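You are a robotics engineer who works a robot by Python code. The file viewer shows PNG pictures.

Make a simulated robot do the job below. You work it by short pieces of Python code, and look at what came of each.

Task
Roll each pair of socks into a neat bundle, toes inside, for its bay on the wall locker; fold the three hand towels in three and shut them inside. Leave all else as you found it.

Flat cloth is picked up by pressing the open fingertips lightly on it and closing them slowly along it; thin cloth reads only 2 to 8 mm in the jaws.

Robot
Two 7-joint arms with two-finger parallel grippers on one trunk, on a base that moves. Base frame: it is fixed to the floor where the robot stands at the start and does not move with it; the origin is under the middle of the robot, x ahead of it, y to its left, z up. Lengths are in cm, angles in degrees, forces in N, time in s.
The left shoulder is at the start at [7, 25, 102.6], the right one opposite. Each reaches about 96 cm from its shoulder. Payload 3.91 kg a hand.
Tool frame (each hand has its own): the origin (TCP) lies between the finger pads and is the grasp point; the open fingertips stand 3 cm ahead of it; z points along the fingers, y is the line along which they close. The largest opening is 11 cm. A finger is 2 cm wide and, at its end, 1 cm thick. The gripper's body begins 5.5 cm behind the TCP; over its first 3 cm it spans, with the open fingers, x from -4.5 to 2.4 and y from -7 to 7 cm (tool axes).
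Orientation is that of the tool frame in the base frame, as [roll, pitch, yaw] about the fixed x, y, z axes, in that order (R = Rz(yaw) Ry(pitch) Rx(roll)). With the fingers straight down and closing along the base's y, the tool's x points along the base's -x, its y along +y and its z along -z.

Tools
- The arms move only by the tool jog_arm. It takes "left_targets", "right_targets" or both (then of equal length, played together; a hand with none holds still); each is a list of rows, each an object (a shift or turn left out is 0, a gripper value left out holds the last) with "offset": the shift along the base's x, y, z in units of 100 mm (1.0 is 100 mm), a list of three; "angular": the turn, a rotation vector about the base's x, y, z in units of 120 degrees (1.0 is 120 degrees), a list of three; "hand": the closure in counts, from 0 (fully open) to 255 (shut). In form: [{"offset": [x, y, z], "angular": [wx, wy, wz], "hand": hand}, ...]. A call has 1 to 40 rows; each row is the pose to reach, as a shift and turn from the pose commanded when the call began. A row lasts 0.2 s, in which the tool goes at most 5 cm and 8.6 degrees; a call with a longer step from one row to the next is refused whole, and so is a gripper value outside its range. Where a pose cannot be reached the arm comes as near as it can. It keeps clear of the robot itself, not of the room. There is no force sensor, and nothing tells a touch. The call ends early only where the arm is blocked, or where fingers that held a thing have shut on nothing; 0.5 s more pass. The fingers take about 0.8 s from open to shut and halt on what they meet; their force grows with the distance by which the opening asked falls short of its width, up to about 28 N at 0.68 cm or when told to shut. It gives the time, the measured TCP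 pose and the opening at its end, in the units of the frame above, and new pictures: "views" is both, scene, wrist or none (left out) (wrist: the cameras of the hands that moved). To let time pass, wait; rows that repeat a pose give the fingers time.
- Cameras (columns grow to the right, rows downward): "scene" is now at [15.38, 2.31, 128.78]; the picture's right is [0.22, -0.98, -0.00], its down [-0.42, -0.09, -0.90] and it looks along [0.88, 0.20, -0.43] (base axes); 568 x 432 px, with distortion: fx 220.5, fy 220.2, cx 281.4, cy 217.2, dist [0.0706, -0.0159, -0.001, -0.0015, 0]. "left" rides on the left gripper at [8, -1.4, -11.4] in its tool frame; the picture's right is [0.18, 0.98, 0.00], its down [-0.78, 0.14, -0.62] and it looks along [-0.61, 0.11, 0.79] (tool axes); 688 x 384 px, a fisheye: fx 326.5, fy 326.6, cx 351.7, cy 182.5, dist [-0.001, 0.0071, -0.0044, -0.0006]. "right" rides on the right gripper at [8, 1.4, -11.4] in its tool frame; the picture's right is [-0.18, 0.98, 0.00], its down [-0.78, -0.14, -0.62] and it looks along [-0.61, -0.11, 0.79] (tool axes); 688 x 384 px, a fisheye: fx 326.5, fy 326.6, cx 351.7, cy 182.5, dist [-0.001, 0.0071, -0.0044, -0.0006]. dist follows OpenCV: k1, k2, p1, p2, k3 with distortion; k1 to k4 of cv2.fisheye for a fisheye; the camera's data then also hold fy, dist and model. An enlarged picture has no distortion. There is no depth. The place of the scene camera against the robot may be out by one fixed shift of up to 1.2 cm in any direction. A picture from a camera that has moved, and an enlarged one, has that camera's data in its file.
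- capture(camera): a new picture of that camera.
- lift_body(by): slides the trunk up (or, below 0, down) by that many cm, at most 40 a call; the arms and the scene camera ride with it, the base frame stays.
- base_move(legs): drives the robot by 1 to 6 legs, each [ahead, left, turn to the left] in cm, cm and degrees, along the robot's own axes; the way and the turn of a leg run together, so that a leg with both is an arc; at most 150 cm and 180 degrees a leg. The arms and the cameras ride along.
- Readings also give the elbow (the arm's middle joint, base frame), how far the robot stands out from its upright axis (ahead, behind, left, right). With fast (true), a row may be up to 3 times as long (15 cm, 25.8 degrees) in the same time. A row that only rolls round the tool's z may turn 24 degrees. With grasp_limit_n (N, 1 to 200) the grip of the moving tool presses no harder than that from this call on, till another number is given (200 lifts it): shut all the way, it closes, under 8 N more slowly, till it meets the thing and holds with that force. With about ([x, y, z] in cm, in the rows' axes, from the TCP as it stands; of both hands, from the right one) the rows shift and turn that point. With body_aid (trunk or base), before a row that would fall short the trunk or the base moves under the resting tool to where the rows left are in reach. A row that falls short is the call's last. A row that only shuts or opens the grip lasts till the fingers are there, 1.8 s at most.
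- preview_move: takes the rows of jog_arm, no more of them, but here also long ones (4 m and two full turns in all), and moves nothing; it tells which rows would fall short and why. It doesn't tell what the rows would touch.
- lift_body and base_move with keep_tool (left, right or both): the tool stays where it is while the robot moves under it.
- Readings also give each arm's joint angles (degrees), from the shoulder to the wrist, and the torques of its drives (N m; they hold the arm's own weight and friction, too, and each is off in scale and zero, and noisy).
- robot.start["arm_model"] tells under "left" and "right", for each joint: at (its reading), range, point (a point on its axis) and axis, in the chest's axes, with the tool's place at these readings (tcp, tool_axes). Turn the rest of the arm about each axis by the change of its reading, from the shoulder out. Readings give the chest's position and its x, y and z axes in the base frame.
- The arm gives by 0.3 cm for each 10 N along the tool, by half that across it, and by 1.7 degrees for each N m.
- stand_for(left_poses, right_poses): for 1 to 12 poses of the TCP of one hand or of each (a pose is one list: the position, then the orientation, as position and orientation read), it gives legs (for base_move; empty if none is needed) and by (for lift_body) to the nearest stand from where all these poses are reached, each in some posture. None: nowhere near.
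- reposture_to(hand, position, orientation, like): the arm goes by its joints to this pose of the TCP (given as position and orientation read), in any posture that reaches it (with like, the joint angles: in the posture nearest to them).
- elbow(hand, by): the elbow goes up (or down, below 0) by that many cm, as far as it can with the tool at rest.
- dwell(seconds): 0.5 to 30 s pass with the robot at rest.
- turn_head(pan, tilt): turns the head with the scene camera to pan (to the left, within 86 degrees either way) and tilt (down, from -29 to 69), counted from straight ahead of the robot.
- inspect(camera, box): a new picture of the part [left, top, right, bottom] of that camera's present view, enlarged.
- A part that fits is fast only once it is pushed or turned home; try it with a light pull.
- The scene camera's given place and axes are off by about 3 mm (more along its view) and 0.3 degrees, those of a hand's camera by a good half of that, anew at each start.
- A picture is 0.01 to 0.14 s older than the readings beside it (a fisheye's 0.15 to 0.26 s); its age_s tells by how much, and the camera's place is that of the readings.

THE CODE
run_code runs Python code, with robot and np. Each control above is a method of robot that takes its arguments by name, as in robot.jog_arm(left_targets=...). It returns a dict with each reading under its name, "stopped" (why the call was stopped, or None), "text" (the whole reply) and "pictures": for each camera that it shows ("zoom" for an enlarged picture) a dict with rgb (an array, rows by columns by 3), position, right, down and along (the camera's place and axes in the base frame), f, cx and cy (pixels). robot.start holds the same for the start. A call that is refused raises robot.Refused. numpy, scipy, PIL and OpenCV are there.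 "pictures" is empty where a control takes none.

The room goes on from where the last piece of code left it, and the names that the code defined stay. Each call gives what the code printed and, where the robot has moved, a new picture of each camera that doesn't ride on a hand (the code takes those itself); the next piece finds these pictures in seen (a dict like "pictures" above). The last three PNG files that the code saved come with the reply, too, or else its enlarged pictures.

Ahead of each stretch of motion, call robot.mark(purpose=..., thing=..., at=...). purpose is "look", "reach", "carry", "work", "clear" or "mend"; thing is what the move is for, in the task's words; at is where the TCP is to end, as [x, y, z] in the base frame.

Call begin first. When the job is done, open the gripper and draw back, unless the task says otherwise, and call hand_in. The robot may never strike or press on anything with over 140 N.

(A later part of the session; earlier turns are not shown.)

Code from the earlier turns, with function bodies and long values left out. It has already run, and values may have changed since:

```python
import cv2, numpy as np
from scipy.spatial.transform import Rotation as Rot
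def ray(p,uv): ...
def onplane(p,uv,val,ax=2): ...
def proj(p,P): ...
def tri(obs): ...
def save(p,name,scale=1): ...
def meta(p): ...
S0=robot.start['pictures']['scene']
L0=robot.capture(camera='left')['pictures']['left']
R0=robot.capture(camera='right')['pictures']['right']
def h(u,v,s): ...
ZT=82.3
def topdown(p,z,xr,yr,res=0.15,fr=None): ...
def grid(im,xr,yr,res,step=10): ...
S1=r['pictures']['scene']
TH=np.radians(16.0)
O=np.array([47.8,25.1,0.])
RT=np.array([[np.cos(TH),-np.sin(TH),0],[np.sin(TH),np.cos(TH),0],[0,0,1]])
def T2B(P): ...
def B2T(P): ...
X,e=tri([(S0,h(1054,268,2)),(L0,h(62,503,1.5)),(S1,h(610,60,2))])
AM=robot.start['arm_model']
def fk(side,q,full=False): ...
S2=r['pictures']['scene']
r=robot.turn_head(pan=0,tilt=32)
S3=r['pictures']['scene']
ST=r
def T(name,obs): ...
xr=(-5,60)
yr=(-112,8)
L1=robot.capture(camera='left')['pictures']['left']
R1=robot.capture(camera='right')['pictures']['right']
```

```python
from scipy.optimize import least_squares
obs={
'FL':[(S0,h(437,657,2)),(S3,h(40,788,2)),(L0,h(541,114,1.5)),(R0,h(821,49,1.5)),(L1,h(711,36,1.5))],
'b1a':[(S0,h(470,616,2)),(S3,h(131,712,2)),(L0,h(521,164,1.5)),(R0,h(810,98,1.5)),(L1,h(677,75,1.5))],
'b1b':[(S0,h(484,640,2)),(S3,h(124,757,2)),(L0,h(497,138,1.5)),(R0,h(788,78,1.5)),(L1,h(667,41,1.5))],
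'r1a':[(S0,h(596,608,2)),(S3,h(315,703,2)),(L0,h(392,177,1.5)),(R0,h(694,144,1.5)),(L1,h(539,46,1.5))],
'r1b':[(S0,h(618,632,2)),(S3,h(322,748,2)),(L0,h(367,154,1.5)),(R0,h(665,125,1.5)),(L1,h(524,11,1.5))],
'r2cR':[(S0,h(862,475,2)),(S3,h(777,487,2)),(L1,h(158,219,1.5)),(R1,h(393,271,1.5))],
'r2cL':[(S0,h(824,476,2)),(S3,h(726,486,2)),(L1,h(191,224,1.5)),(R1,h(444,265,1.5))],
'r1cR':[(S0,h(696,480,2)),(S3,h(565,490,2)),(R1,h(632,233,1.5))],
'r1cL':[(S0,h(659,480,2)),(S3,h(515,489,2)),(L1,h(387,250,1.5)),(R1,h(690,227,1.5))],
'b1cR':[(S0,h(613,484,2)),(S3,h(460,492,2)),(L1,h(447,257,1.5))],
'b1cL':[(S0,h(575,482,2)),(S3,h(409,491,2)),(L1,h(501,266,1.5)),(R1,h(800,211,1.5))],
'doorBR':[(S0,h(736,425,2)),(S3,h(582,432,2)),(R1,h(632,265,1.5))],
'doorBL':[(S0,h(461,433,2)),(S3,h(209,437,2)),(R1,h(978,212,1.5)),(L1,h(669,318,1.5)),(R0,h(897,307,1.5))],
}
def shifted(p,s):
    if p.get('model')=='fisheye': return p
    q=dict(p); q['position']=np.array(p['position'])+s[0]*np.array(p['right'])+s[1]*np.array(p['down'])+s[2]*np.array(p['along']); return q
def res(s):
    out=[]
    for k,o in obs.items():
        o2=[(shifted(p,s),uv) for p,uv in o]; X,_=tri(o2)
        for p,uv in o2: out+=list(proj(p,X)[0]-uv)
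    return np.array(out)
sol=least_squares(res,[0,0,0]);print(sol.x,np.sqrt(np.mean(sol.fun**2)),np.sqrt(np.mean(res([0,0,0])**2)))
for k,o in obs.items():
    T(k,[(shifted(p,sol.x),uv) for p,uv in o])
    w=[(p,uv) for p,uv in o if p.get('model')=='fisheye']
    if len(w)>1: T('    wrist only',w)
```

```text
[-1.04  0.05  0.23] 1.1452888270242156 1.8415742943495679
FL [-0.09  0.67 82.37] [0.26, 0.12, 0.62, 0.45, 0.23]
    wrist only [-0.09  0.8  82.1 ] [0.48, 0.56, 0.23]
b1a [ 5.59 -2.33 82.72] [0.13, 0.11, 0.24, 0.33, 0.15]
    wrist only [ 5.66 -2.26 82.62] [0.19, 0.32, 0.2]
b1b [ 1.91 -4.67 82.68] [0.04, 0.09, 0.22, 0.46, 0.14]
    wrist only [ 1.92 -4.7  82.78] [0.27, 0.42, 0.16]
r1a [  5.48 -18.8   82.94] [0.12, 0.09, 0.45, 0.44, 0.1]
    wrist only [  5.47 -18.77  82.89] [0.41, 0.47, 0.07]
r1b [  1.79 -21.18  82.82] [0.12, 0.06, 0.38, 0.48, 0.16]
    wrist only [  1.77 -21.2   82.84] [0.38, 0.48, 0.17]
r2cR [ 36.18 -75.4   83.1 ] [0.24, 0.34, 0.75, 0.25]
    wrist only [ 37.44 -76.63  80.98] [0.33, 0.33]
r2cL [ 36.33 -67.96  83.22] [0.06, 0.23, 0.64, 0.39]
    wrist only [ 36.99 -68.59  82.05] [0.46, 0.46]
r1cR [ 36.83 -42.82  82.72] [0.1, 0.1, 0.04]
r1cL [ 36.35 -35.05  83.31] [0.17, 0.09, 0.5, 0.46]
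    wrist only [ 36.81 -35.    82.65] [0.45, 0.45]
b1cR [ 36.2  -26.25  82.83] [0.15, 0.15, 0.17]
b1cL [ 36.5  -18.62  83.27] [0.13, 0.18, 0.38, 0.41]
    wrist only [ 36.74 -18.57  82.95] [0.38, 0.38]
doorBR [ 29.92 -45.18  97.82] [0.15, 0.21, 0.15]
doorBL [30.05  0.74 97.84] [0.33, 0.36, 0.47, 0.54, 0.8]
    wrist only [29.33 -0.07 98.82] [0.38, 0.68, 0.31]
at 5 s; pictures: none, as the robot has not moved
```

```python
SH=np.array([-1.04,0.05,0.2]); ZT=82.4
def fix(p): return shifted(p,SH)
def unit(v): v=np.array(v,float); return v/np.linalg.norm(v)
def mk(z,y):
    z=unit(z); y=np.array(y,float); y=unit(y-z*(y@z)); return np.stack([np.cross(y,z),y,z],1)
def Rz(a): return Rot.from_euler('z',a,degrees=True).as_matrix()
def ori(yaw=0,lean=0,side=0):
    # table frame. lean>0: fingers point away from the camera side (forward at yaw 0); side>0: fingers point toward tool +y (left at yaw 0)
    R0=np.diag([-1.,1,-1])
    return Rz(yaw)@Rot.from_euler('x',side,degrees=True).as_matrix()@Rot.from_euler('y',-lean,degrees=True).as_matrix()@R0
def rpy2R(o): return Rot.from_euler('xyz',o,degrees=True).as_matrix()
def R2rpy(R): return Rot.from_matrix(R).as_euler('xyz',degrees=True)
LO={s:np.array(AM[s]['range'])[:,0] for s in AM};HI={s:np.array(AM[s]['range'])[:,1] for s in AM}
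def ik(side,p,R,q0,chest,it=60,center=0.0):
    # p,R table frame; chest=(pos in T, R in T)
    pc=chest[1].T@(np.array(p)-chest[0]);Rc=chest[1].T@R
    q=np.array(q0,float);mid=(LO[side]+HI[side])/2;hr=(HI[side]-LO[side])/2
    for k in range(it):
        t,Rt,P,A=fk(side,q,True)
        e=np.r_[pc-t,20*Rot.from_matrix(Rc@Rt.T).as_rotvec()]
        J=np.r_[np.cross(A,t-P).T,20*A.T]
        Ji=J.T@np.linalg.inv(J@J.T+0.5*np.eye(6))
        x=(q-mid)/hr; g=-center*np.sign(x)*np.abs(x)**5
        dq=np.degrees(Ji@e)+(np.eye(7)-Ji@J)@g
        m=np.abs(dq).max()
        if m>12: dq*=12/m
        q=np.clip(q+dq,LO[side],HI[side])
        if m<0.03: break
    return q,np.linalg.norm(e[:3]),np.degrees(np.linalg.norm(e[3:])/20)
def chest_of(r): return (B2T(r['chest position']),RT.T@np.array(r['chest axes']).T)
def tipP(tip,R): return np.array(tip,float)-3*R[:,2]
print(ori(0,40)[:,2],ori(0,0,30)[:,2],ori(35)[:,1])
qL=np.array(ST['left_joint angles']);qR=np.array(ST['right_joint angles'])
def chain(side,poses,q,chest,verbose=True):
    out=[]
    for nm,tip,R in poses:
        q,ep,eo=ik(side,tipP(tip,R),R,q,chest,it=150,center=15)
        mg=np.minimum(q-LO[side],HI[side]-q).min()
        el=chest[0]+chest[1]@fk(side,q,True)[2][3]
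        if verbose: print('  ',side[0],nm.ljust(10),np.round(q).astype(int),'err %.1f %.1f margin %d'%(ep,eo,mg),'elbow',np.round(el))
    return q
for H in (122,132,142):
    ch=(np.array([-33.2,-43,H]),np.eye(3));print('H',H)
    chain('left',[('toe b1',(6,-7,ZT),ori(35)),('toe r2',(6,-57,ZT),ori(35)),('back',(6,-57,ZT),ori(35,0,-45)),('fwd',(14,-68,ZT+2),ori(35,0,50)),('legback',(17,-73,ZT),ori(90,0,-45)),('legfwd',(30,-73,ZT+2),ori(90,0,45))],qL,ch)
    chain('right',[('cuff b1',(33,-22,ZT),ori(0,40)),('cuff r2',(33,-73,ZT),ori(0,40)),('back',(6,-57,ZT),ori(35,0,-45)),('fwd',(14,-68,ZT+2),ori(35,0,50)),('legback',(17,-73,ZT),ori(90,0,-45)),('legfwd',(30,-73,ZT+2),ori(90,0,45))],qR,ch)
```

```text
[ 0.64  0.   -0.77] [ 0.    0.5  -0.87] [-0.57  0.82  0.  ]
H 122
   l toe b1     [  52   76  -79  126 -113   75  -92] err 0.0 0.0 margin 17 elbow [-17.  20. 115.]
   l toe r2     [  77   -2 -105   98 -105   78  -42] err 0.0 0.0 margin 20 elbow [ 12. -21. 113.]
   l back       [  46   18  -91  119 -164   65  -40] err 0.8 2.6 margin 0 elbow [ 1. -8. 95.]
   l fwd        [  68  -23 -102   18  -95  115  -82] err 30.1 23.9 margin 0 elbow [  7. -35. 108.]
   l legback    [  73  -23 -114   69 -144   84   22] err 6.3 4.8 margin 0 elbow [  8. -35. 110.]
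   l legfwd     [ 73 -18 -78  14 -83 105 -41] err 20.9 17.8 margin 5 elbow [ 10. -32. 112.]
   r cuff b1    [  77  -16 -112   61 -135   67  -84] err 0.0 0.0 margin 7 elbow [ 11. -55. 113.]
   r cuff r2    [  63   55  -89  104 -150   53 -110] err 0.0 0.0 margin 14 elbow [  -4. -100.  111.]
   r back       [  91    2 -134  122 -114   98  -88] err 0.0 0.0 margin 12 elbow [ 14. -68. 121.]
   r fwd        [  31   47  -38   91  -76   98 -172] err 0.0 12.5 margin 0 elbow [-10. -96.  99.]
   r legback    [  74   65 -118  129 -164   61 -170] err 3.6 12.4 margin 0 elbow [  -9. -104.  116.]
   r legfwd     [  73   17  -90   27  -82  115 -172] err 1.2 85.9 margin 0 elbow [ 11. -78. 110.]
H 132
   l toe b1     [  42   69  -81  117 -122   66  -92] err 0.0 0.0 margin 27 elbow [-15.  19. 120.]
   l toe r2     [  65   -2 -106   89 -116   76  -47] err 0.0 0.0 margin 20 elbow [  9. -21. 114.]
   l back       [  18   16  -72  108 -164   56  -66] err 2.7 10.0 margin 0 elbow [-13.  -9.  95.]
   l fwd        [  59  -23 -101    3 -104  114  -89] err 27.9 20.6 margin 0 elbow [  4. -35. 113.]
   l legback    [ 127  -23 -111    2 -117   81 -172] err 97.8 118.2 margin 0 elbow [  3. -35. 153.]
   l legfwd     [ 67 -18 -83  14 -83  99 -44] err 21.9 16.7 margin 5 elbow [  8. -32. 117.]
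   r cuff b1    [  66  -20 -115   47 -142   59  -84] err 0.0 0.0 margin 3 elbow [  7. -53. 116.]
   r cuff r2    [  50   49  -85   93 -159   46 -108] err 0.0 0.0 margin 4 elbow [ -5. -97. 114.]
   r back       [  75    5 -136  110 -127  100  -92] err 0.0 0.0 margin 11 elbow [ 12. -70. 120.]
   r fwd        [  28   42  -42   80  -81   94 -172] err 0.0 23.3 margin 0 elbow [-11. -94. 106.]
   r legback    [  63   58 -118  119 -164   59 -162] err 6.7 23.7 margin 0 elbow [  -7. -101.  121.]
   r legfwd     [  66    7  -91    7  -87  109 -172] err 1.2 97.3 margin 0 elbow [ 10. -71. 116.]
H 142
   l toe b1     [  37   62  -85  104 -128   58  -93] err 0.0 0.0 margin 35 elbow [-14.  16. 125.]
   l toe r2     [  54   -4 -107   76 -124   71  -53] err 0.0 0.0 margin 19 elbow [  5. -22. 118.]
   l back       [  -5    3  -46   93 -164   43 -103] err 1.9 8.4 margin 0 elbow [-28. -17. 102.]
   l fwd        [  51  -23  -90    2 -125  111  -90] err 31.4 20.3 margin 0 elbow [  2. -36. 119.]
   l legback    [ 170  -23  -65    2 -102  100 -172] err 121.4 111.9 margin 0 elbow [-21. -35. 177.]
   l legfwd     [ 170  -23  -55    2  -88   83 -172] err 125.1 170.8 margin 0 elbow [-21. -35. 178.]
   r cuff b1    [  52  -23 -120   17 -143   44  -90] err 10.3 6.4 margin 0 elbow [  1. -51. 119.]
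   r cuff r2    [  39   41  -77   78 -164   38 -109] err 0.7 3.7 margin 0 elbow [ -6. -93. 118.]
   r back       [  62    6 -135   95 -138   97  -97] err 0.0 0.0 margin 12 elbow [  8. -71. 122.]
   r fwd        [  29   36  -47   64  -84   89 -172] err 0.0 35.5 margin 0 elbow [ -9. -90. 113.]
   r legback    [  60   47 -128  105 -164   58 -146] err 8.9 31.7 margin 0 elbow [ -2. -96. 127.]
   r legfwd     [  61   10  -92   17  -84  101 -172] err 6.5 96.1 margin 0 elbow [  8. -73. 122.]
at 5 s; pictures: none, as the robot has not moved
```

```python
PSI=np.radians(np.arange(0,360,4.))
def wrap(a): return (a+180)%360-180
def allik(side,p,R,chest):
    sg=1 if side=='left' else -1
    pc=chest[1].T@(np.array(p)-chest[0]);Rc=chest[1].T@R
    W=pc-19.0*Rc[:,2]-np.array([6.74,25*sg,-0.25]); d=np.linalg.norm(W)
    a=np.array([2.1,0,-40.]);b=np.array([-1.9,0,-37.])
    la,lb=np.linalg.norm(a),np.linalg.norm(b)
    c=(d*d-la*la-lb*lb)/(2*la*lb)
    if abs(c)>1: return None
    off=np.arctan2(2.1,40)+np.arctan2(1.9,37)
    q4=np.arccos(c)+off
    R4=Rot.from_rotvec([0,-q4,0]);w0=a+R4.apply(b)
    A=Rot.align_vectors([W/d,[0,0,1]],[w0/np.linalg.norm(w0),[-1,0,0]],weights=[1e6,1])[0]
    Rs=Rot.from_rotvec(np.outer(PSI,W/d))*A
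    e=Rs.as_euler('YXZ',degrees=True)
    q1=-e[:,0];q2=sg*e[:,1];q3=sg*e[:,2]
    Rw=(Rs*R4).inv()*Rot.from_matrix(Rc@np.diag([-1.,1,-1]))
    import warnings
    with warnings.catch_warnings():
        warnings.simplefilter('ignore'); w=Rw.as_euler('ZYZ',degrees=True)
    q5=sg*w[:,0];q6=-w[:,1];q7=sg*w[:,2]
    out=[]
    for sb in(0,1):
        for wb in(0,1):
            Q=np.stack([q1+180*sb,(180-q2) if sb else q2,q3+180*sb,np.full(len(PSI),np.degrees(q4)),q5+180*wb,-q6 if wb else q6,q7+180*wb],1)
            out.append(wrap(Q))
    Q=np.concatenate(out); el=np.tile(Rs.apply(a)+[6.74,25*sg,-0.25],(4,1))
    return Q,el
def margins(side,Q): return np.minimum(Q-LO[side],HI[side]-Q)
def plan(side,poses,chest,q0=None,maxstep=30,emin=22):
    # poses: list of (tcp,R), dense. returns best bottleneck margin and joint path
    sg=1 if side=='left' else -1
    prev=None;back=[];Qs=[]
    for p,R in poses:
        o=allik(side,p,R,chest)
        if o is None: return -99,None
        Q,el=o; M=margins(side,Q); M[:,3]+=8; m=np.minimum(M.min(1),30)
        ez=(el@chest[1].T+chest[0])[:,2]
        m=np.minimum(m,(sg*el[:,1]-emin)*3+np.maximum(0,el[:,0]-25)*3); m=np.minimum(m,(ez-ZT-12)*3)
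        c=np.exp(-m/5.)
        if prev is None:
            val=c if q0 is None else c+(np.abs(Q-q0).max(1)>25)*1e9
            back.append(None)
        else:
            D=np.abs(Q[:,None,:]-Qs[-1][None,:,:]).max(2)
            C=prev[None,:]+(D>maxstep)*1e9+D**2*2e-5
            bi=C.argmin(1);val=C.min(1)+c;back.append(bi)
        prev=val;Qs.append(Q)
    i=prev.argmin()
    if prev[i]>=1e9: return -98,None
    path=[]
    for k in range(len(poses)-1,-1,-1):
        path.append(Qs[k][i])
        if k: i=back[k][i]
    path=np.array(path[::-1]);M=margins(side,path);M[:,3]+=8
    return M.min(),path
def dense(way,dl=5,da=10):
    out=[way[0]]
    for (p0,R0),(p1,R1) in zip(way[:-1],way[1:]):
        rv=Rot.from_matrix(R1@R0.T).as_rotvec();n=int(max(1,np.ceil(np.linalg.norm(np.array(p1)-p0)/dl),np.ceil(np.degrees(np.linalg.norm(rv))/da)))
        for k in range(1,n+1): out.append((np.array(p0)+(np.array(p1)-p0)*k/n,Rot.from_rotvec(rv*k/n).as_matrix()@R0))
    return out
def W(tip,R): return (tipP(tip,R),R)
# check
for sd in('left','right'):
    ch=chest_of(ST);p=B2T(ST[sd+'_position']);R=RT.T@rpy2R(ST[sd+'_orientation']);Q,el=allik(sd,p,R,ch);q=np.array(ST[sd+'_joint angles'])
    print(Q[np.abs(Q-q).max(1).argmin()],q)
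for H in (115,125,135,145):
    ch=(np.array([-33.2,-43,H]),np.eye(3));print('H',H)
    tests={'Lcarry':('left',[W((6,-7,ZT),ori(35)),W((6,-57,ZT),ori(35))]),
    'Rcarry':('right',[W((33,-22,ZT),ori(0,40)),W((22,-22,ZT+10),ori(0,40)),W((22,-73,ZT+10),ori(0,40)),W((33,-73,ZT),ori(0,40))])}
    for sd in('left','right'):
      for dv in(0,17):
        tests[sd+'foot%d'%dv]=(sd,[W((5,-56+dv,ZT),ori(35,0,-45)),W((9,-61+dv,ZT+2),ori(35,0,50)),W((9,-61+dv,ZT),ori(35,0,-45)),W((17,-72+dv,ZT+2),ori(35,0,50))])
        for yw in(90,-90):
          s=1 if yw>0 else -1
          tests[sd+'leg%d_%d'%(dv,yw)]=(sd,[W((17,-73+dv,ZT),ori(yw,0,-45*s)),W((30,-73+dv,ZT+2),ori(yw,0,40*s))])
    for k,(sd,w) in tests.items():
        m,path=plan(sd,dense(w),ch)
        print('  ',k.ljust(16),round(m),'' if path is None else (np.round(path[0]).astype(int).tolist(),np.round(path[-1]).astype(int).tolist()))
```

```text
[ 165.06   42.97 -115.82  101.68  -33.37  108.93 -124.34] [ 164.3   43.5 -114.5  102.4  -33.6  109.  -123.3]
[ 153.53   24.34 -108.66   92.87  -33.56   99.41 -116.24] [ 153.6   24.4 -108.7   93.6  -33.4   98.9 -115.8]
H 115
   Lcarry           18 ([56, 79, -72, 131, 75, -82, 87], [75, -1, -92, 102, 75, -91, 137])
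   Rcarry           11 ([71, -12, -90, 67, 31, -81, 84], [88, 56, -112, 109, 39, -51, 77])
   leftfoot0        -99 
   leftleg0_90      -99 
   leftleg0_-90     -99 
   leftfoot17       -8 ([56, 49, -93, 141, 22, -56, 138], [81, -29, -115, 31, 108, -123, 95])
   leftleg17_90     -99 
   leftleg17_-90    -99 
   rightfoot0       16 ([102, 0, -131, 128, 76, -96, 94], [74, 60, -91, 88, 132, -85, -16])
   rightleg0_90     12 ([30, 69, -58, 136, 17, -68, -18], [95, 21, -135, 48, 136, -102, -75])
   rightleg0_-90    12 ([23, 67, -49, 136, 17, -69, 158], [95, 21, -135, 48, 136, -102, 105])
   rightfoot17      6 ([93, -17, -118, 105, 83, -106, 87], [71, 46, -87, 94, 127, -73, 2])
   rightleg17_90    14 ([91, 34, -124, 133, 22, -82, 27], [94, 6, -133, 44, 144, -101, -64])
   rightleg17_-90   9 ([103, 24, -138, 133, -155, 76, 41], [94, 6, -133, 44, -36, 101, -64])
H 125
   Lcarry           23 ([82, 73, -117, 124, 67, -63, 93], [62, 0, -94, 96, 62, -89, 132])
   Rcarry           9 ([60, -14, -89, 58, 21, -73, 82], [78, 51, -114, 101, 27, -45, 86])
   leftfoot0        -99 
   leftleg0_90      -99 
   leftleg0_-90     -99 
   leftfoot17       -99 
   leftleg17_90     -99 
   leftleg17_-90    -99 
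   rightfoot0       13 ([84, 3, -133, 119, 61, -102, 92], [57, 54, -80, 79, 124, -84, -21])
   rightleg0_90     15 ([9, 59, -46, 125, 4, -60, -23], [82, 17, -129, 35, 129, -100, -79])
   rightleg0_-90    15 ([5, 57, -40, 125, 5, -60, 153], [82, 17, -129, 35, 129, -100, 101])
   rightfoot17      7 ([79, -16, -124, 96, 70, -106, 85], [51, 40, -71, 86, 113, -78, -2])
   rightleg17_90    15 ([69, 36, -116, 123, 8, -81, 20], [81, 2, -130, 30, 138, -100, -69])
   rightleg17_-90   5 ([31, 39, -73, 123, -3, -82, 167], [81, 2, -130, 30, 138, -100, 111])
H 135
   Lcarry           23 ([33, 67, -73, 113, 54, -66, 86], [48, 0, -91, 86, 48, -86, 123])
   Rcarry           2 ([60, -21, -110, 40, 32, -57, 92], [69, 45, -116, 89, 16, -39, 96])
   leftfoot0        -99 
   leftleg0_90      -99 
   leftleg0_-90     -99 
   leftfoot17       -99 
   leftleg17_90     -99 
   leftleg17_-90    -99 
   rightfoot0       13 ([70, 5, -134, 106, 49, -101, 87], [46, 46, -73, 66, 117, -84, -29])
   rightleg0_90     -99 
   rightleg0_-90    -99 
   rightfoot17      8 ([62, -14, -125, 84, 54, -107, 79], [38, 32, -58, 73, 100, -83, -11])
   rightleg17_90    -99 
   rightleg17_-90   -99 
H 145
   Lcarry           20 ([17, 56, -60, 99, 46, -63, 78], [43, -3, -95, 72, 45, -75, 118])
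   Rcarry           -99 
   leftfoot0        -99 
   leftleg0_90      -99 
   leftleg0_-90     -99 
   leftfoot17       -99 
   leftleg17_90     -99 
   leftleg17_-90    -99 
   rightfoot0       16 ([54, 7, -129, 90, 35, -99, 78], [43, 35, -73, 45, 115, -84, -41])
   rightleg0_90     -99 
   rightleg0_-90    -99 
   rightfoot17      10 ([47, -13, -123, 66, 38, -102, 70], [37, 24, -61, 54, 99, -80, -24])
   rightleg17_90    -99 
   rightleg17_-90   -99
at 5 s; pictures: none, as the robot has not moved
```

```python
robot.mark(purpose='reach',thing='socks (working height)',at=[70,-22,145])
r=robot.lift_body(by=21)
r=robot.turn_head(pan=0,tilt=50);ST=r;print(r['text'])
S4=fix(r['pictures']['scene'])
def td(p,ur,vr,res=0.06,z=None,step=5,name='td.png',gain=1.0):
    im=topdown(p,ZT+0.4 if z is None else z,ur,vr,res,T2B)
    if gain!=1: im=(255*(im/255.)**(1/gain)).astype(np.uint8)
    im=grid(im,ur,vr,res,step)
    if name: save(im,name)
    return im
Z=fix(robot.inspect(camera='scene',box=[100,120,440,380])['pictures']['zoom'])
td(Z,(-3,45),(-82,3),0.07)
```

```text
time_s: 9.8
left_position: [56.16, 5.85, 147.49]
left_orientation: [179.6, -0.1, -164.6]
left_width: 11.0
left_joint angles: [164.3, 43.7, -114.5, 102.4, -33.6, 109.2, -123.4]
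left_joint torques: [8.79, -6.3, 4.1, -6.2, 0.1, -0.04, -0.02]
left_elbow: [28.8, 28.89, 152.41]
right_position: [69.76, -22.17, 145.0]
right_orientation: [179.5, 0.2, -164.6]
right_width: 11.0
right_joint angles: [153.6, 24.2, -108.6, 93.5, -33.4, 98.8, -115.8]
right_joint torques: [14.49, -0.87, 5.73, -8.22, -0.09, -0.1, 0.07]
right_elbow: [61.38, -56.5, 156.72]
trunk travel left (down, up): [-67.1, 26.9]
robot x, y, heading: [27.21, -24.85, 16.0]
stands out: [47.0, 29.0, 58.0, 49.0]
chest position: [28.01, -25.86, 123.71]
chest axes: [[0.9627, 0.2705, -0.0026], [-0.2704, 0.9627, 0.0093], [0.005, -0.0082, 1.0]]
head pan, tilt: [0.0, 50.0]
at 10 s; pictures: scene, td.png
```

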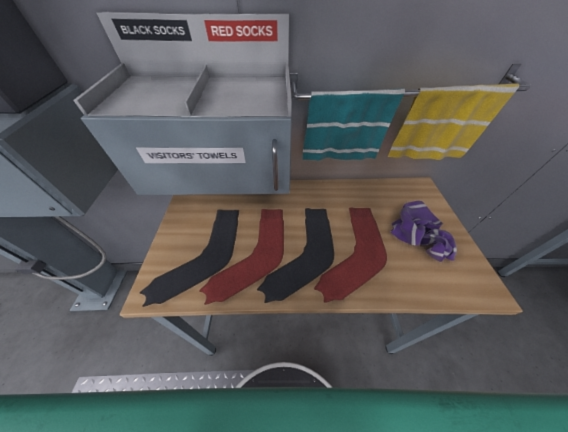

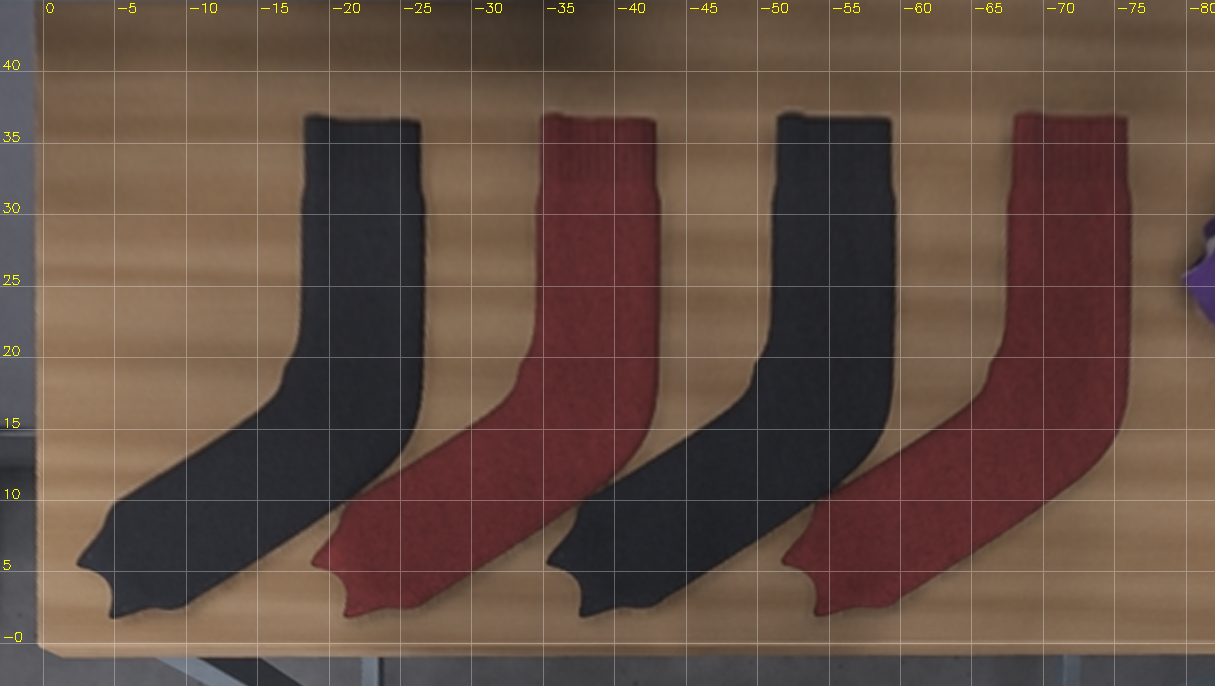

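```python
def hand_pts(p,R):
    L=[[0,6,3],[0,-6,3],[-4.5,7,-5.5],[-4.5,-7,-5.5],[2.4,7,-5.5],[2.4,-7,-5.5],[10,0,-11],[-5,7,-12],[-5,-7,-12],[0,0,-19]]
    return np.array(p)+np.array(L)@R.T
def jl(side,q0,q1,ch,n=10):
    for s in np.linspace(0,1,n+1):
        q=q0+(q1-q0)*s;t,R,P,A=fk(side,q,True);p=ch[0]+ch[1]@t;Rr=ch[1]@R;H=hand_pts(p,Rr)
        print('   ',np.round(p),'z',np.round(Rr[:,2],1),'umax %.0f zmin %.0f'%(H[:,0].max(),H[:,2].min()),'elb',np.round(ch[0]+ch[1]@P[3]))
ch=chest_of(ST)
hvL=W((6.4,-22,ZT+16),ori(35));hvR=W((17,-46,ZT+17),ori(0,40))
mL,pL=plan('left',dense([hvL,W((6.4,-24.2,ZT),ori(35)),W((0,-24.2,ZT+10),ori(35)),W((0,-60,ZT+10),ori(35)),W((6.4,-57,ZT),ori(35))]),ch)
mR,pR=plan('right',dense([hvR,W((32,-38.9,ZT),ori(0,40)),W((23,-38.9,ZT+10),ori(0,40)),W((25,-75,ZT+10),ori(0,40)),W((32,-71.8,ZT),ori(0,40))]),ch)
print(mL,pL[[0,4,-1]]);print(mR,pR[[0,4,-1]])
jl('left',np.array(ST['left_joint angles']),pL[0],ch);print();jl('right',np.array(ST['right_joint angles']),pR[0],ch)
```

```text
8.986913788793345 [[ 107.12   54.44 -115.46  135.55  -91.17   74.47  -65.62]
 [  83.77   46.92 -118.02  126.56 -114.41   66.68  -58.97]
 [  63.22    0.86  -92.96   97.22 -117.18   89.73  -47.68]]
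24.355450104022566 [[ 103.53   17.1  -114.94  127.64   49.71  -82.62  118.55]
 [  83.96   10.26 -114.6    96.89   37.45  -71.72  105.85]
 [  81.09   50.48 -115.68  104.24   26.95  -48.44   87.76]]
    [  2. -21. 147.] z [ 0.  0. -1.] umax 7 zmin 144 elb [-17.   7. 153.]
    [  6. -21. 143.] z [-0.  0. -1.] umax 11 zmin 139 elb [-14.   8. 151.]
    [  8. -20. 138.] z [-0.   0.1 -1. ] umax 15 zmin 134 elb [-12.   8. 150.]
    [ 10. -20. 133.] z [-0.   0.1 -1. ] umax 17 zmin 129 elb [-10.   9. 148.]
    [ 12. -20. 128.] z [-0.   0.1 -1. ] umax 19 zmin 124 elb [ -8.  10. 145.]
    [ 12. -20. 123.] z [ 0.   0.1 -1. ] umax 20 zmin 119 elb [ -6.  10. 143.]
    [ 12. -20. 118.] z [ 0.   0.1 -1. ] umax 20 zmin 114 elb [ -5.  11. 141.]
    [ 12. -20. 113.] z [ 0.   0.1 -1. ] umax 19 zmin 110 elb [ -4.  11. 138.]
    [ 11. -21. 109.] z [ 0.   0.1 -1. ] umax 18 zmin 106 elb [ -3.  12. 136.]
    [  9. -21. 105.] z [ 0.  0. -1.] umax 17 zmin 102 elb [ -2.  12. 133.]
    [  6. -22. 102.] z [ 0.  0. -1.] umax 15 zmin 99 elb [ -2.  13. 130.]

    [  8. -52. 145.] z [ 0.  0. -1.] umax 13 zmin 142 elb [ -9. -84. 156.]
    [  8. -45. 141.] z [-0.1  0.3 -1. ] umax 17 zmin 136 elb [ -6. -83. 155.]
    [  9. -39. 138.] z [-0.2  0.5 -0.8] umax 19 zmin 134 elb [ -4. -83. 153.]
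    [  9. -34. 136.] z [-0.2  0.8 -0.6] umax 19 zmin 133 elb [ -1. -82. 151.]
    [ 11. -31. 134.] z [-0.1  0.9 -0.5] umax 19 zmin 129 elb [  1. -82. 149.]
    [ 14. -29. 131.] z [ 0.1  0.9 -0.3] umax 23 zmin 125 elb [  4. -81. 146.]
    [ 17. -29. 126.] z [ 0.3  0.9 -0.3] umax 23 zmin 120 elb [  6. -81. 144.]
    [ 20. -31. 120.] z [ 0.5  0.8 -0.4] umax 26 zmin 115 elb [  8. -80. 141.]
    [ 20. -35. 114.] z [ 0.6  0.6 -0.5] umax 27 zmin 110 elb [  9. -80. 138.]
    [ 19. -40. 107.] z [ 0.7  0.3 -0.7] umax 24 zmin 105 elb [ 10. -79. 135.]
    [ 15. -46. 102.] z [ 0.6  0.  -0.8] umax 17 zmin 100 elb [ 11. -79. 131.]
at 10 s; pictures: none, as the robot has not moved
```

```python
CMD={};HAND={'left':0,'right':0}
def meas(r,s): return B2T(r[s+'_position']),RT.T@rpy2R(r[s+'_orientation'])
def sync(r,sides=('left','right')):
    for s in sides: CMD[s]=meas(r,s)
def cnt(w): return int(round(np.clip(255*(1-w/11.),0,255)))
def rep(r):
    for s in('left','right'):
        p,R=meas(r,s);tip=p+3*R[:,2]
        e=p-CMD[s][0];ea=np.degrees(np.linalg.norm(Rot.from_matrix(R@CMD[s][1].T).as_rotvec()))
        print(s[0].upper(),'tip',np.round(tip-[0,0,ZT],2),'err',np.round(e,2),'%.1f'%ea,'w',r[s+'_width'],'q',np.round(r[s+'_joint angles']).astype(int).tolist(),'tq',np.round(r[s+'_joint torques'],1).tolist())
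    print('t',r['time_s'],'stopped',r['stopped'])
    ex=[l for l in r['text'].split('\n') if not any(l.startswith(k) for k in('time_s','left_','right_','trunk travel','robot x','stands out','chest ','head pan'))]
    if ex: print('\n'.join(ex))
def repost(side,pose,like):
    global ST
    p,R=pose
    r=robot.reposture_to(hand=side,position=T2B(p).tolist(),orientation=R2rpy(RT@R).tolist(),like=[float(x) for x in like])
    ST=r;sync(r,(side,));rep(r);return r
def mark(purpose,thing,tip): robot.mark(purpose=purpose,thing=thing,at=[round(float(x),1) for x in T2B(tip)])
sync(ST)
hvR=W((13,-54,ZT+19),ori(0,40))
mR,pR=plan('right',dense([hvR,W((24,-38.9,ZT+9),ori(0,40)),W((32,-38.9,ZT),ori(0,40))]),ch)
print(mR,pR[0]);jl('right',np.array(ST['right_joint angles']),pR[0],ch)
```

```text
11.04523563124269 [ 111.21   27.61 -120.95  140.95   48.18  -80.72  121.17]
    [  8. -52. 145.] z [ 0.  0. -1.] umax 13 zmin 142 elb [ -9. -84. 156.]
    [  8. -46. 140.] z [-0.1  0.3 -1. ] umax 16 zmin 136 elb [ -7. -84. 155.]
    [  8. -41. 137.] z [-0.2  0.5 -0.8] umax 18 zmin 133 elb [ -5. -84. 153.]
    [  8. -37. 135.] z [-0.2  0.7 -0.7] umax 17 zmin 132 elb [ -3. -84. 151.]
    [ 10. -34. 133.] z [-0.1  0.9 -0.5] umax 17 zmin 128 elb [ -1. -85. 149.]
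    [ 12. -33. 130.] z [ 0.1  0.9 -0.4] umax 21 zmin 124 elb [  1. -85. 147.]
    [ 15. -34. 126.] z [ 0.3  0.9 -0.3] umax 21 zmin 119 elb [  3. -85. 145.]
    [ 16. -37. 120.] z [ 0.5  0.8 -0.4] umax 22 zmin 115 elb [  4. -85. 143.]
    [ 17. -41. 114.] z [ 0.6  0.6 -0.5] umax 23 zmin 111 elb [  6. -86. 140.]
    [ 15. -47. 108.] z [ 0.7  0.3 -0.7] umax 20 zmin 106 elb [  7. -86. 138.]
    [ 11. -54. 104.] z [ 0.6  0.  -0.8] umax 13 zmin 102 elb [  8. -86. 135.]
at 10 s; pictures: none, as the robot has not moved
```

```python
mark('reach','red sock (cuff end)',hvR[0])
r=repost('right',hvR,pR[0])
from scipy.interpolate import PchipInterpolator, CubicSpline
def build(ways,v=3.0,w=6.5,nmin=1,ease=True):
    """ways: {side:[(tcp,R,width or None),...]} same number of waypoints per side. Smooth rows through them."""
    sides=list(ways);K=len(ways[sides[0]]);seg=np.zeros(K);data={}
    for s in sides:
        P=[CMD[s][0]]+[np.array(x[0],float) for x in ways[s]];Rs=[CMD[s][1]]+[x[1] for x in ways[s]]
        Hn=[HAND[s]]
        for x in ways[s]: Hn.append(Hn[-1] if len(x)<3 or x[2] is None else cnt(x[2]))
        data[s]=(np.array(P),Rs,np.array(Hn,float))
        for k in range(K):
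            vv=v[k] if np.ndim(v) else v; ww=w[k] if np.ndim(w) else w
            seg[k]=max(seg[k],np.linalg.norm(P[k+1]-P[k])/vv,np.degrees(np.linalg.norm(Rot.from_matrix(Rs[k+1]@Rs[k].T).as_rotvec()))/ww,(nmin[k] if np.ndim(nmin) else nmin))
    t=np.r_[0,np.cumsum(seg)];n=int(np.ceil(t[-1]-1e-6))
    while True:
        ts=np.linspace(0,t[-1],n+1)[1:];out={};ok=True
        for s in sides:
            P,Rs,Hn=data[s]
            pp=PchipInterpolator(t,P)(ts) if K>1 else P[0]+np.outer(ts/t[-1],P[1]-P[0])
            hh=np.interp(ts,t,Hn);L=[]
            for i,x in enumerate(ts):
                k=min(K-1,np.searchsorted(t,x-1e-9)-1);k=max(k,0);f=(x-t[k])/(t[k+1]-t[k])
                rv=Rot.from_matrix(Rs[k+1]@Rs[k].T).as_rotvec()
                L.append((pp[i],Rot.from_rotvec(rv*f).as_matrix()@Rs[k],int(round(hh[i]))))
            pr=CMD[s]
            for x in L:
                if np.linalg.norm(x[0]-pr[0])>4.9 or np.degrees(np.linalg.norm(Rot.from_matrix(x[1]@pr[1].T).as_rotvec()))>8.4: ok=False
                pr=x
            out[s]=L
        if ok: return out
        n+=1
def torows(s,L):
    p0,R0=CMD[s]
    return [{'offset':(RT@(p-p0)/10).tolist(),'angular':(RT@Rot.from_matrix(R@R0.T).as_rotvec(degrees=True)/120).tolist(),'hand':int(hd)} for p,R,hd in L]
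def prev(rows):
    n=len(next(iter(rows.values())));st=int(np.ceil(n/40))
    kw={s+'_targets':torows(s,L[::-1][::st][::-1]) for s,L in rows.items()}
    r=robot.preview_move(**kw);print('preview(%d rows):'%n,r['text']);return r
def run(rows,views=None,quiet=False,**kw):
    global ST
    n=len(next(iter(rows.values())))
    for a in range(0,n,40):
        k={s+'_targets':torows(s,L[a:a+40]) for s,L in rows.items()}
        if views and a+40>=n: k['views']=views
        r=robot.jog_arm(**k,**kw);ST=r
        for s,L in rows.items():
            x=L[a:a+40][-1];CMD[s]=(np.array(x[0]),x[1]);HAND[s]=x[2]
        bad=r['stopped'] or any(np.linalg.norm(meas(r,s)[0]-CMD[s][0])>1.5 for s in rows)
        if bad:
            print('!!! STOPPED/SHORT');rep(r);sync(r,list(rows));r['bad']=True;return r
    if not quiet: rep(r)
    r['bad']=False
    return r
def Wp(u,v,hh,R,w=None): return (tipP((u,v,ZT+hh),R),R,w)
def go(left=None,right=None,v=3.0,w=6.5,nmin=1,check=False,**kw):
    ways={s:x for s,x in(('left',left),('right',right)) if x}
    rows=build(ways,v,w,nmin)
    if check: return prev(rows)
    return run(rows,**kw)
def cap(c): 
    p=robot.capture(camera=c)['pictures'][c]
    return fix(p) if c=='scene' else p
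def zoom(c,box):
    p=robot.inspect(camera=c,box=[int(x) for x in box])['pictures']['zoom']
    return fix(p) if c=='scene' else p
save(cap('right'),'r.png',1.5)
```

```text
L tip [  2.72 -20.78  62.1 ] err [-0.01  0.    0.01] 0.1 w 11.0 q [164, 44, -114, 102, -34, 109, -123] tq [8.8, -6.3, 4.1, -6.0, 0.1, -0.0, -0.0]
R tip [ 13.07 -53.98  19.06] err [0. 0. 0.] 0.0 w 11.0 q [108, 29, -118, 141, 47, -84, 119] tq [18.5, -1.2, 7.5, -0.6, -0.6, -0.4, 0.1]
t 15.5 stopped None
at 16 s; pictures: scene, r.png
```

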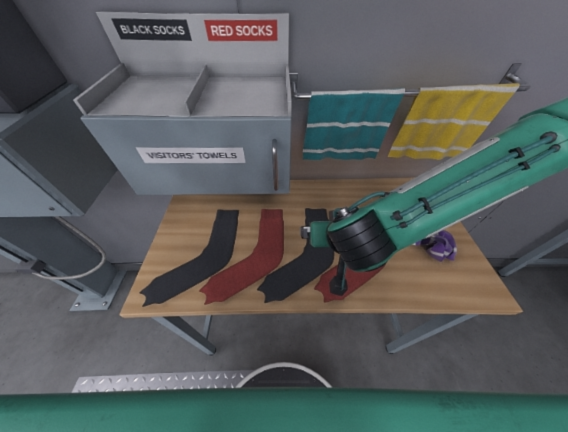

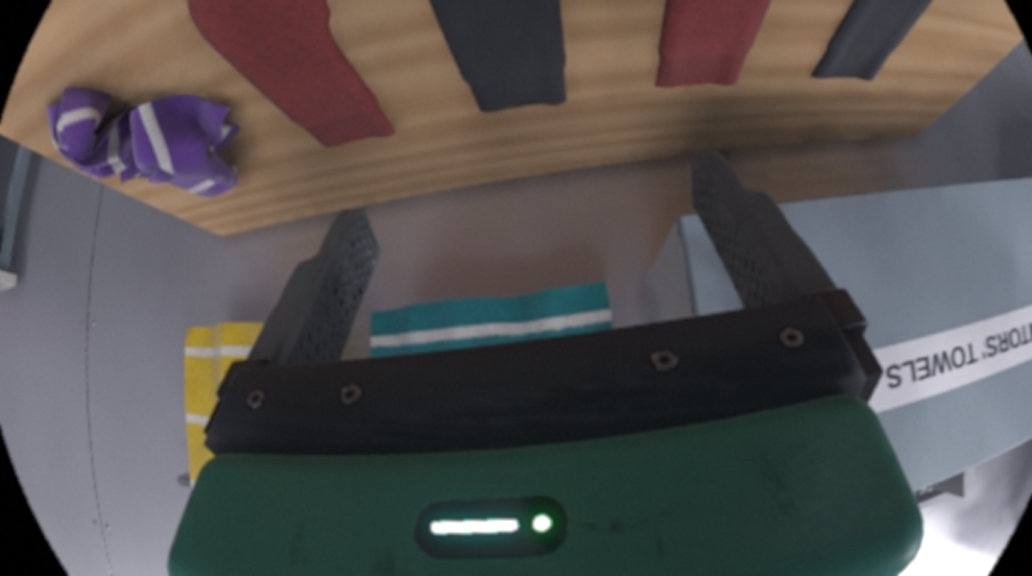

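```python
RL=ori(34);RR=ori(0,42)
Lw=[Wp(6.4,-23,30,ori(22),7),Wp(6.4,-24.15,3,RL,4.5)]
Rw=[Wp(18,-46,14,RR,7),Wp(28.3,-38.9,3,RR,4.5)]
go(Lw,Rw,v=4,check=True)
```

```text
preview(15 rows): every row is in reach
at 16 s; pictures: scene
```

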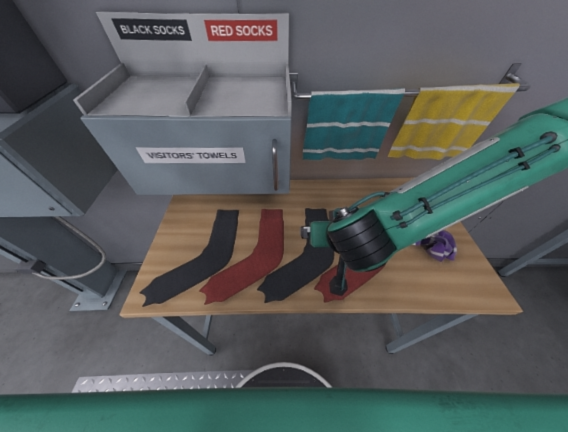

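```python
mark('reach','red sock',Lw[-1][0])
r=go(Lw,Rw,v=4,views='wrist')
def ov(p,pts,name,scale=1.5,gain=1.0,flip=True):
    im=cv2.resize(np.ascontiguousarray(p['rgb']),None,fx=scale,fy=scale,interpolation=cv2.INTER_CUBIC)
    if gain!=1: im=(255*(im/255.)**(1/gain)).astype(np.uint8)
    for P in pts:
        uv=(proj(p,T2B(P))[0]+.5)*scale-.5; cv2.drawMarker(im,(int(round(uv[0])),int(round(uv[1]))),(0,255,0),cv2.MARKER_CROSS,9,1)
    if flip: im=np.ascontiguousarray(im[::-1,::-1])
    if name: save(im,name)
    return im
def tips(s,r=None):
    r=r or ST;p,R=meas(r,s);w=r[s+'_width']/2
    return [p+R@np.array([x,y*w,3]) for x in(-1,1) for y in(-1,1)]
z=ZT+.4
ov(r['pictures']['left'],tips('left')+[(5.5,-18.8,z),(1.8,-21.2,z),(6.4,-24.15,z),(5.5,-35.2,z)],'l.png')
ov(r['pictures']['right'],tips('right')+[(37,-35,z),(36.6,-42.9,z),(31,-38.9,z)],'r.png')
print(B2T(r['chest position']))
```

```text
L tip [  6.42 -24.04   2.89] err [ 0.01  0.1  -0.11] 0.2 w 4.5 q [93, 45, -125, 129, -110, 64, -57] tq [15.8, -0.3, 5.7, 2.0, 0.1, -0.1, -0.0]
R tip [ 28.2  -38.88   2.95] err [-0.09  0.02 -0.04] 0.4 w 4.5 q [88, 5, -122, 97, 38, -70, 114] tq [24.9, 0.2, 9.3, -0.3, -0.7, -0.4, 0.0]
t 19.5 stopped None
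left joints allow a turn about the tool's z of: [120.0, -240.0]
right joints allow a turn about the tool's z of: [130.0, -310.0]
[-32.94 -43.48 123.64]
at 20 s; pictures: scene, l.png, r.png
```

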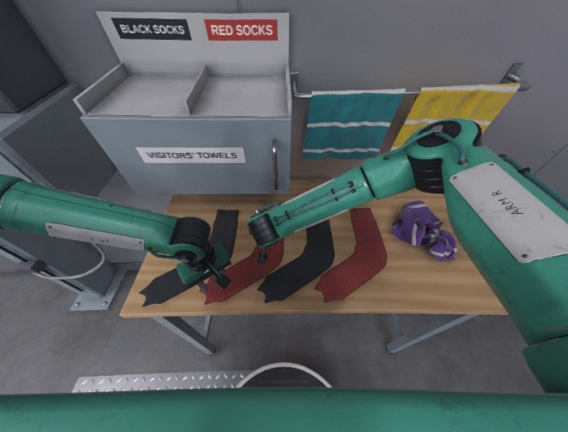

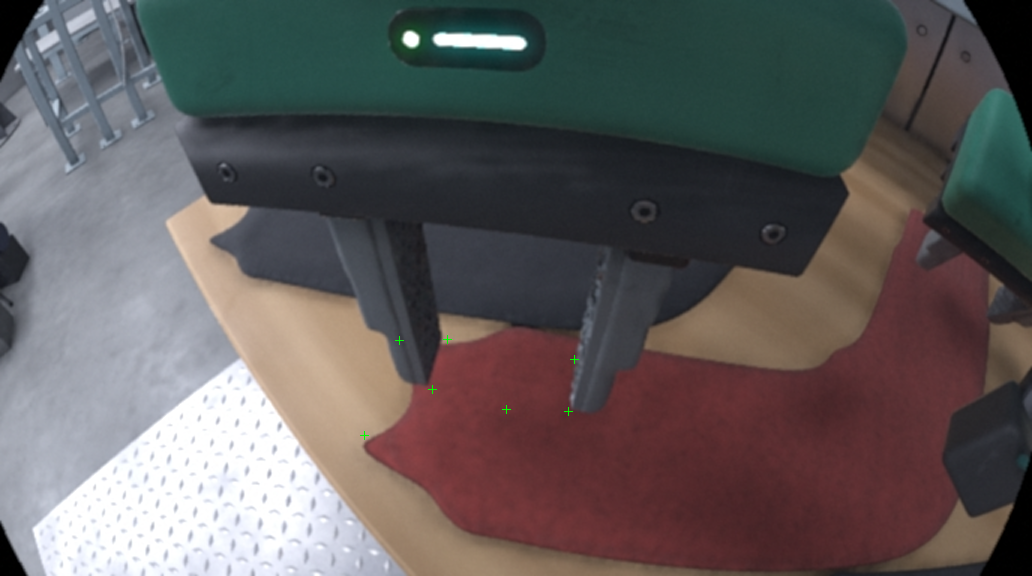

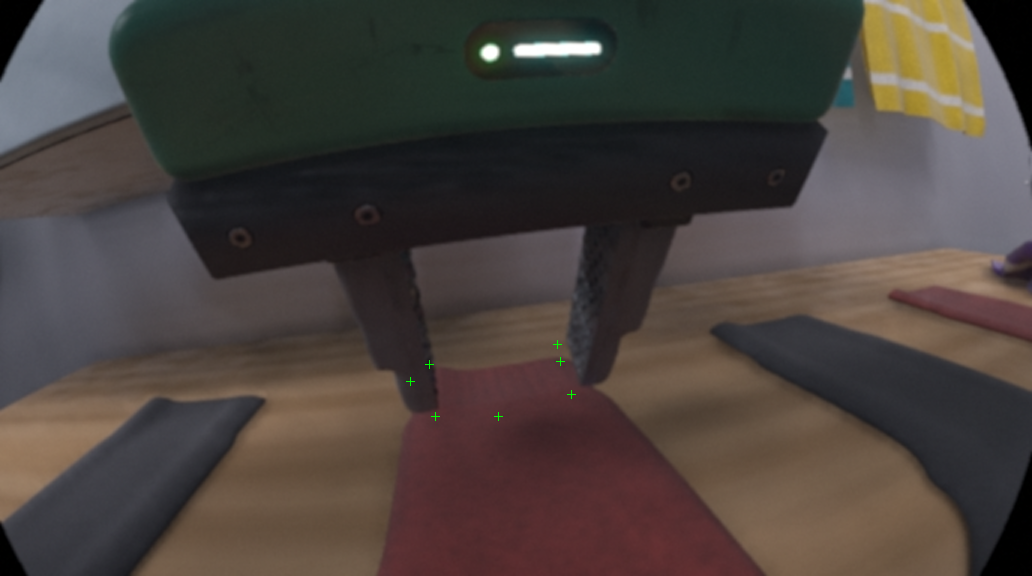

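```python
def force(s,r,r0):
    ch=chest_of(r);q=np.array(r[s+'_joint angles']);t,R,P,A=fk(s,q,True);tip=t+3*R[:,2]
    J=np.cross(A,tip-P)/100
    d=np.array(r[s+'_joint torques'])-np.array(r0[s+'_joint torques'])
    Wt=np.array([1,1,1.5,1.5,4,4,4.])
    F=np.linalg.lstsq(J*Wt[:,None],-d*Wt,rcond=None)[0]
    return ch[1]@F
r0=ST
mark('reach','red sock',(6.4,-24.15,ZT+3.2))
r=go([Wp(6.4,-24.2,1.2,RL),Wp(6.4,-24.2,0.25,RL)],[Wp(30.3,-38.9,1.7,RR),Wp(31,-38.9,0.75,RR)],v=[1.5,0.6],views='wrist')
for s in('left','right'): print(s,force(s,r,r0))
ov(r['pictures']['left'],[],'l.png');ov(r['pictures']['right'],[],'r.png');
```

```text
L tip [  6.28 -24.04   0.19] err [-0.13  0.15 -0.06] 0.2 w 4.5 q [90, 44, -126, 127, -114, 62, -56] tq [15.4, -0.1, 5.6, 2.5, 0.1, 0.1, 0.0]
R tip [ 30.94 -38.83   0.75] err [-0.05  0.08  0.  ] 0.3 w 4.5 q [86, 4, -123, 91, 38, -66, 112] tq [24.3, -0.2, 8.5, -0.3, -0.5, -0.3, 0.0]
t 21.4 stopped None
left joints allow a turn about the tool's z of: [120.0, -240.0]
right joints allow a turn about the tool's z of: [130.0, -300.0]
left [ 0.73 -0.72 -0.75]
right [-0.11  0.02  1.69]
at 21 s; pictures: scene, l.png, r.png
```

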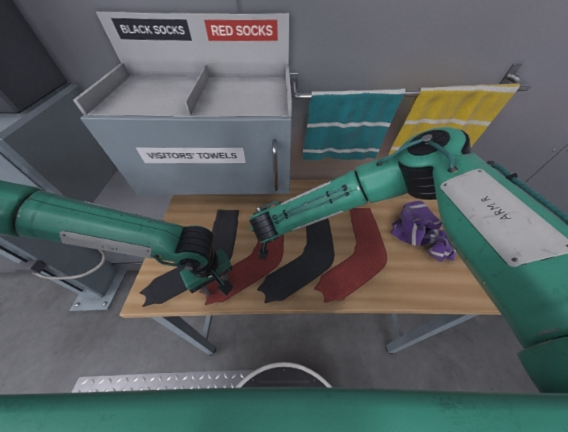

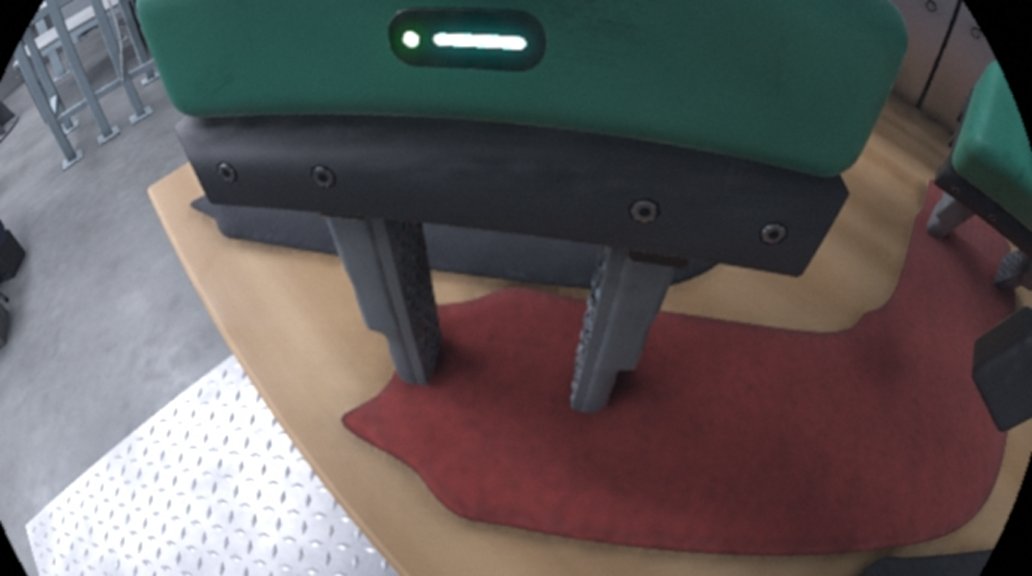

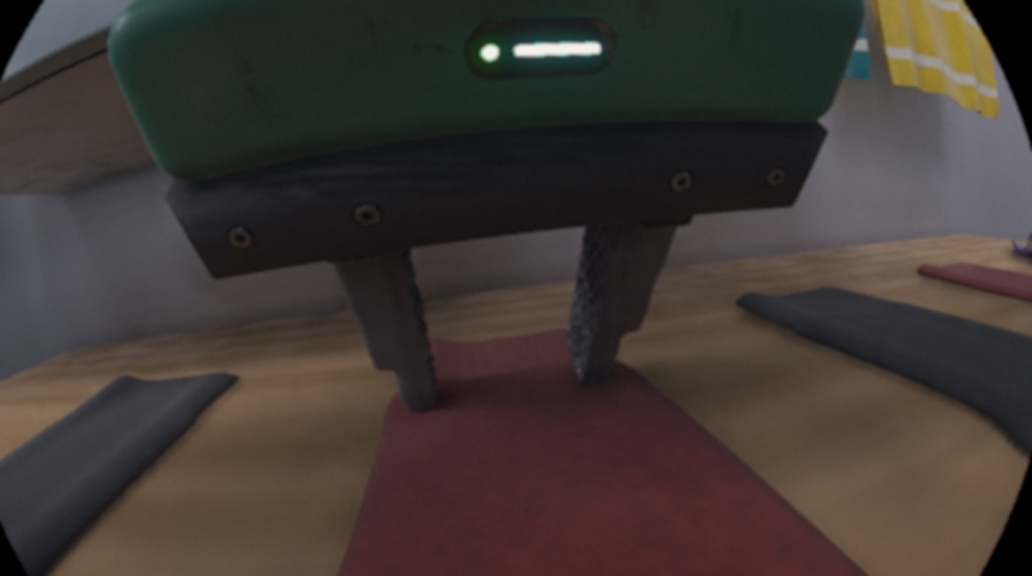

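```python
r0=ST
r=go([Wp(6.4,-24.2,-0.15,RL)],[Wp(31,-38.9,0.35,RR)],v=0.3,views='wrist')
for s in('left','right'): print(s,force(s,r,r0))
ov(r['pictures']['left'],[],'l.png');ov(r['pictures']['right'],[],'r.png');
```

```text
L tip [  6.27 -24.1    0.07] err [-0.14  0.09  0.22] 0.4 w 4.48 q [90, 44, -126, 127, -114, 62, -56] tq [12.4, -0.8, 4.0, 1.9, 0.3, -0.4, 0.0]
R tip [ 30.93 -38.82   0.7 ] err [-0.07  0.08  0.35] 0.2 w 4.5 q [86, 4, -123, 90, 38, -66, 112] tq [19.9, -1.0, 6.2, 0.1, 0.2, 0.2, 0.1]
t 22.0 stopped None
left joints allow a turn about the tool's z of: [120.0, -240.0]
right joints allow a turn about the tool's z of: [130.0, -300.0]
left [0.43 2.29 8.51]
right [-0.74 -1.19  7.84]
at 22 s; pictures: scene, l.png, r.png
```

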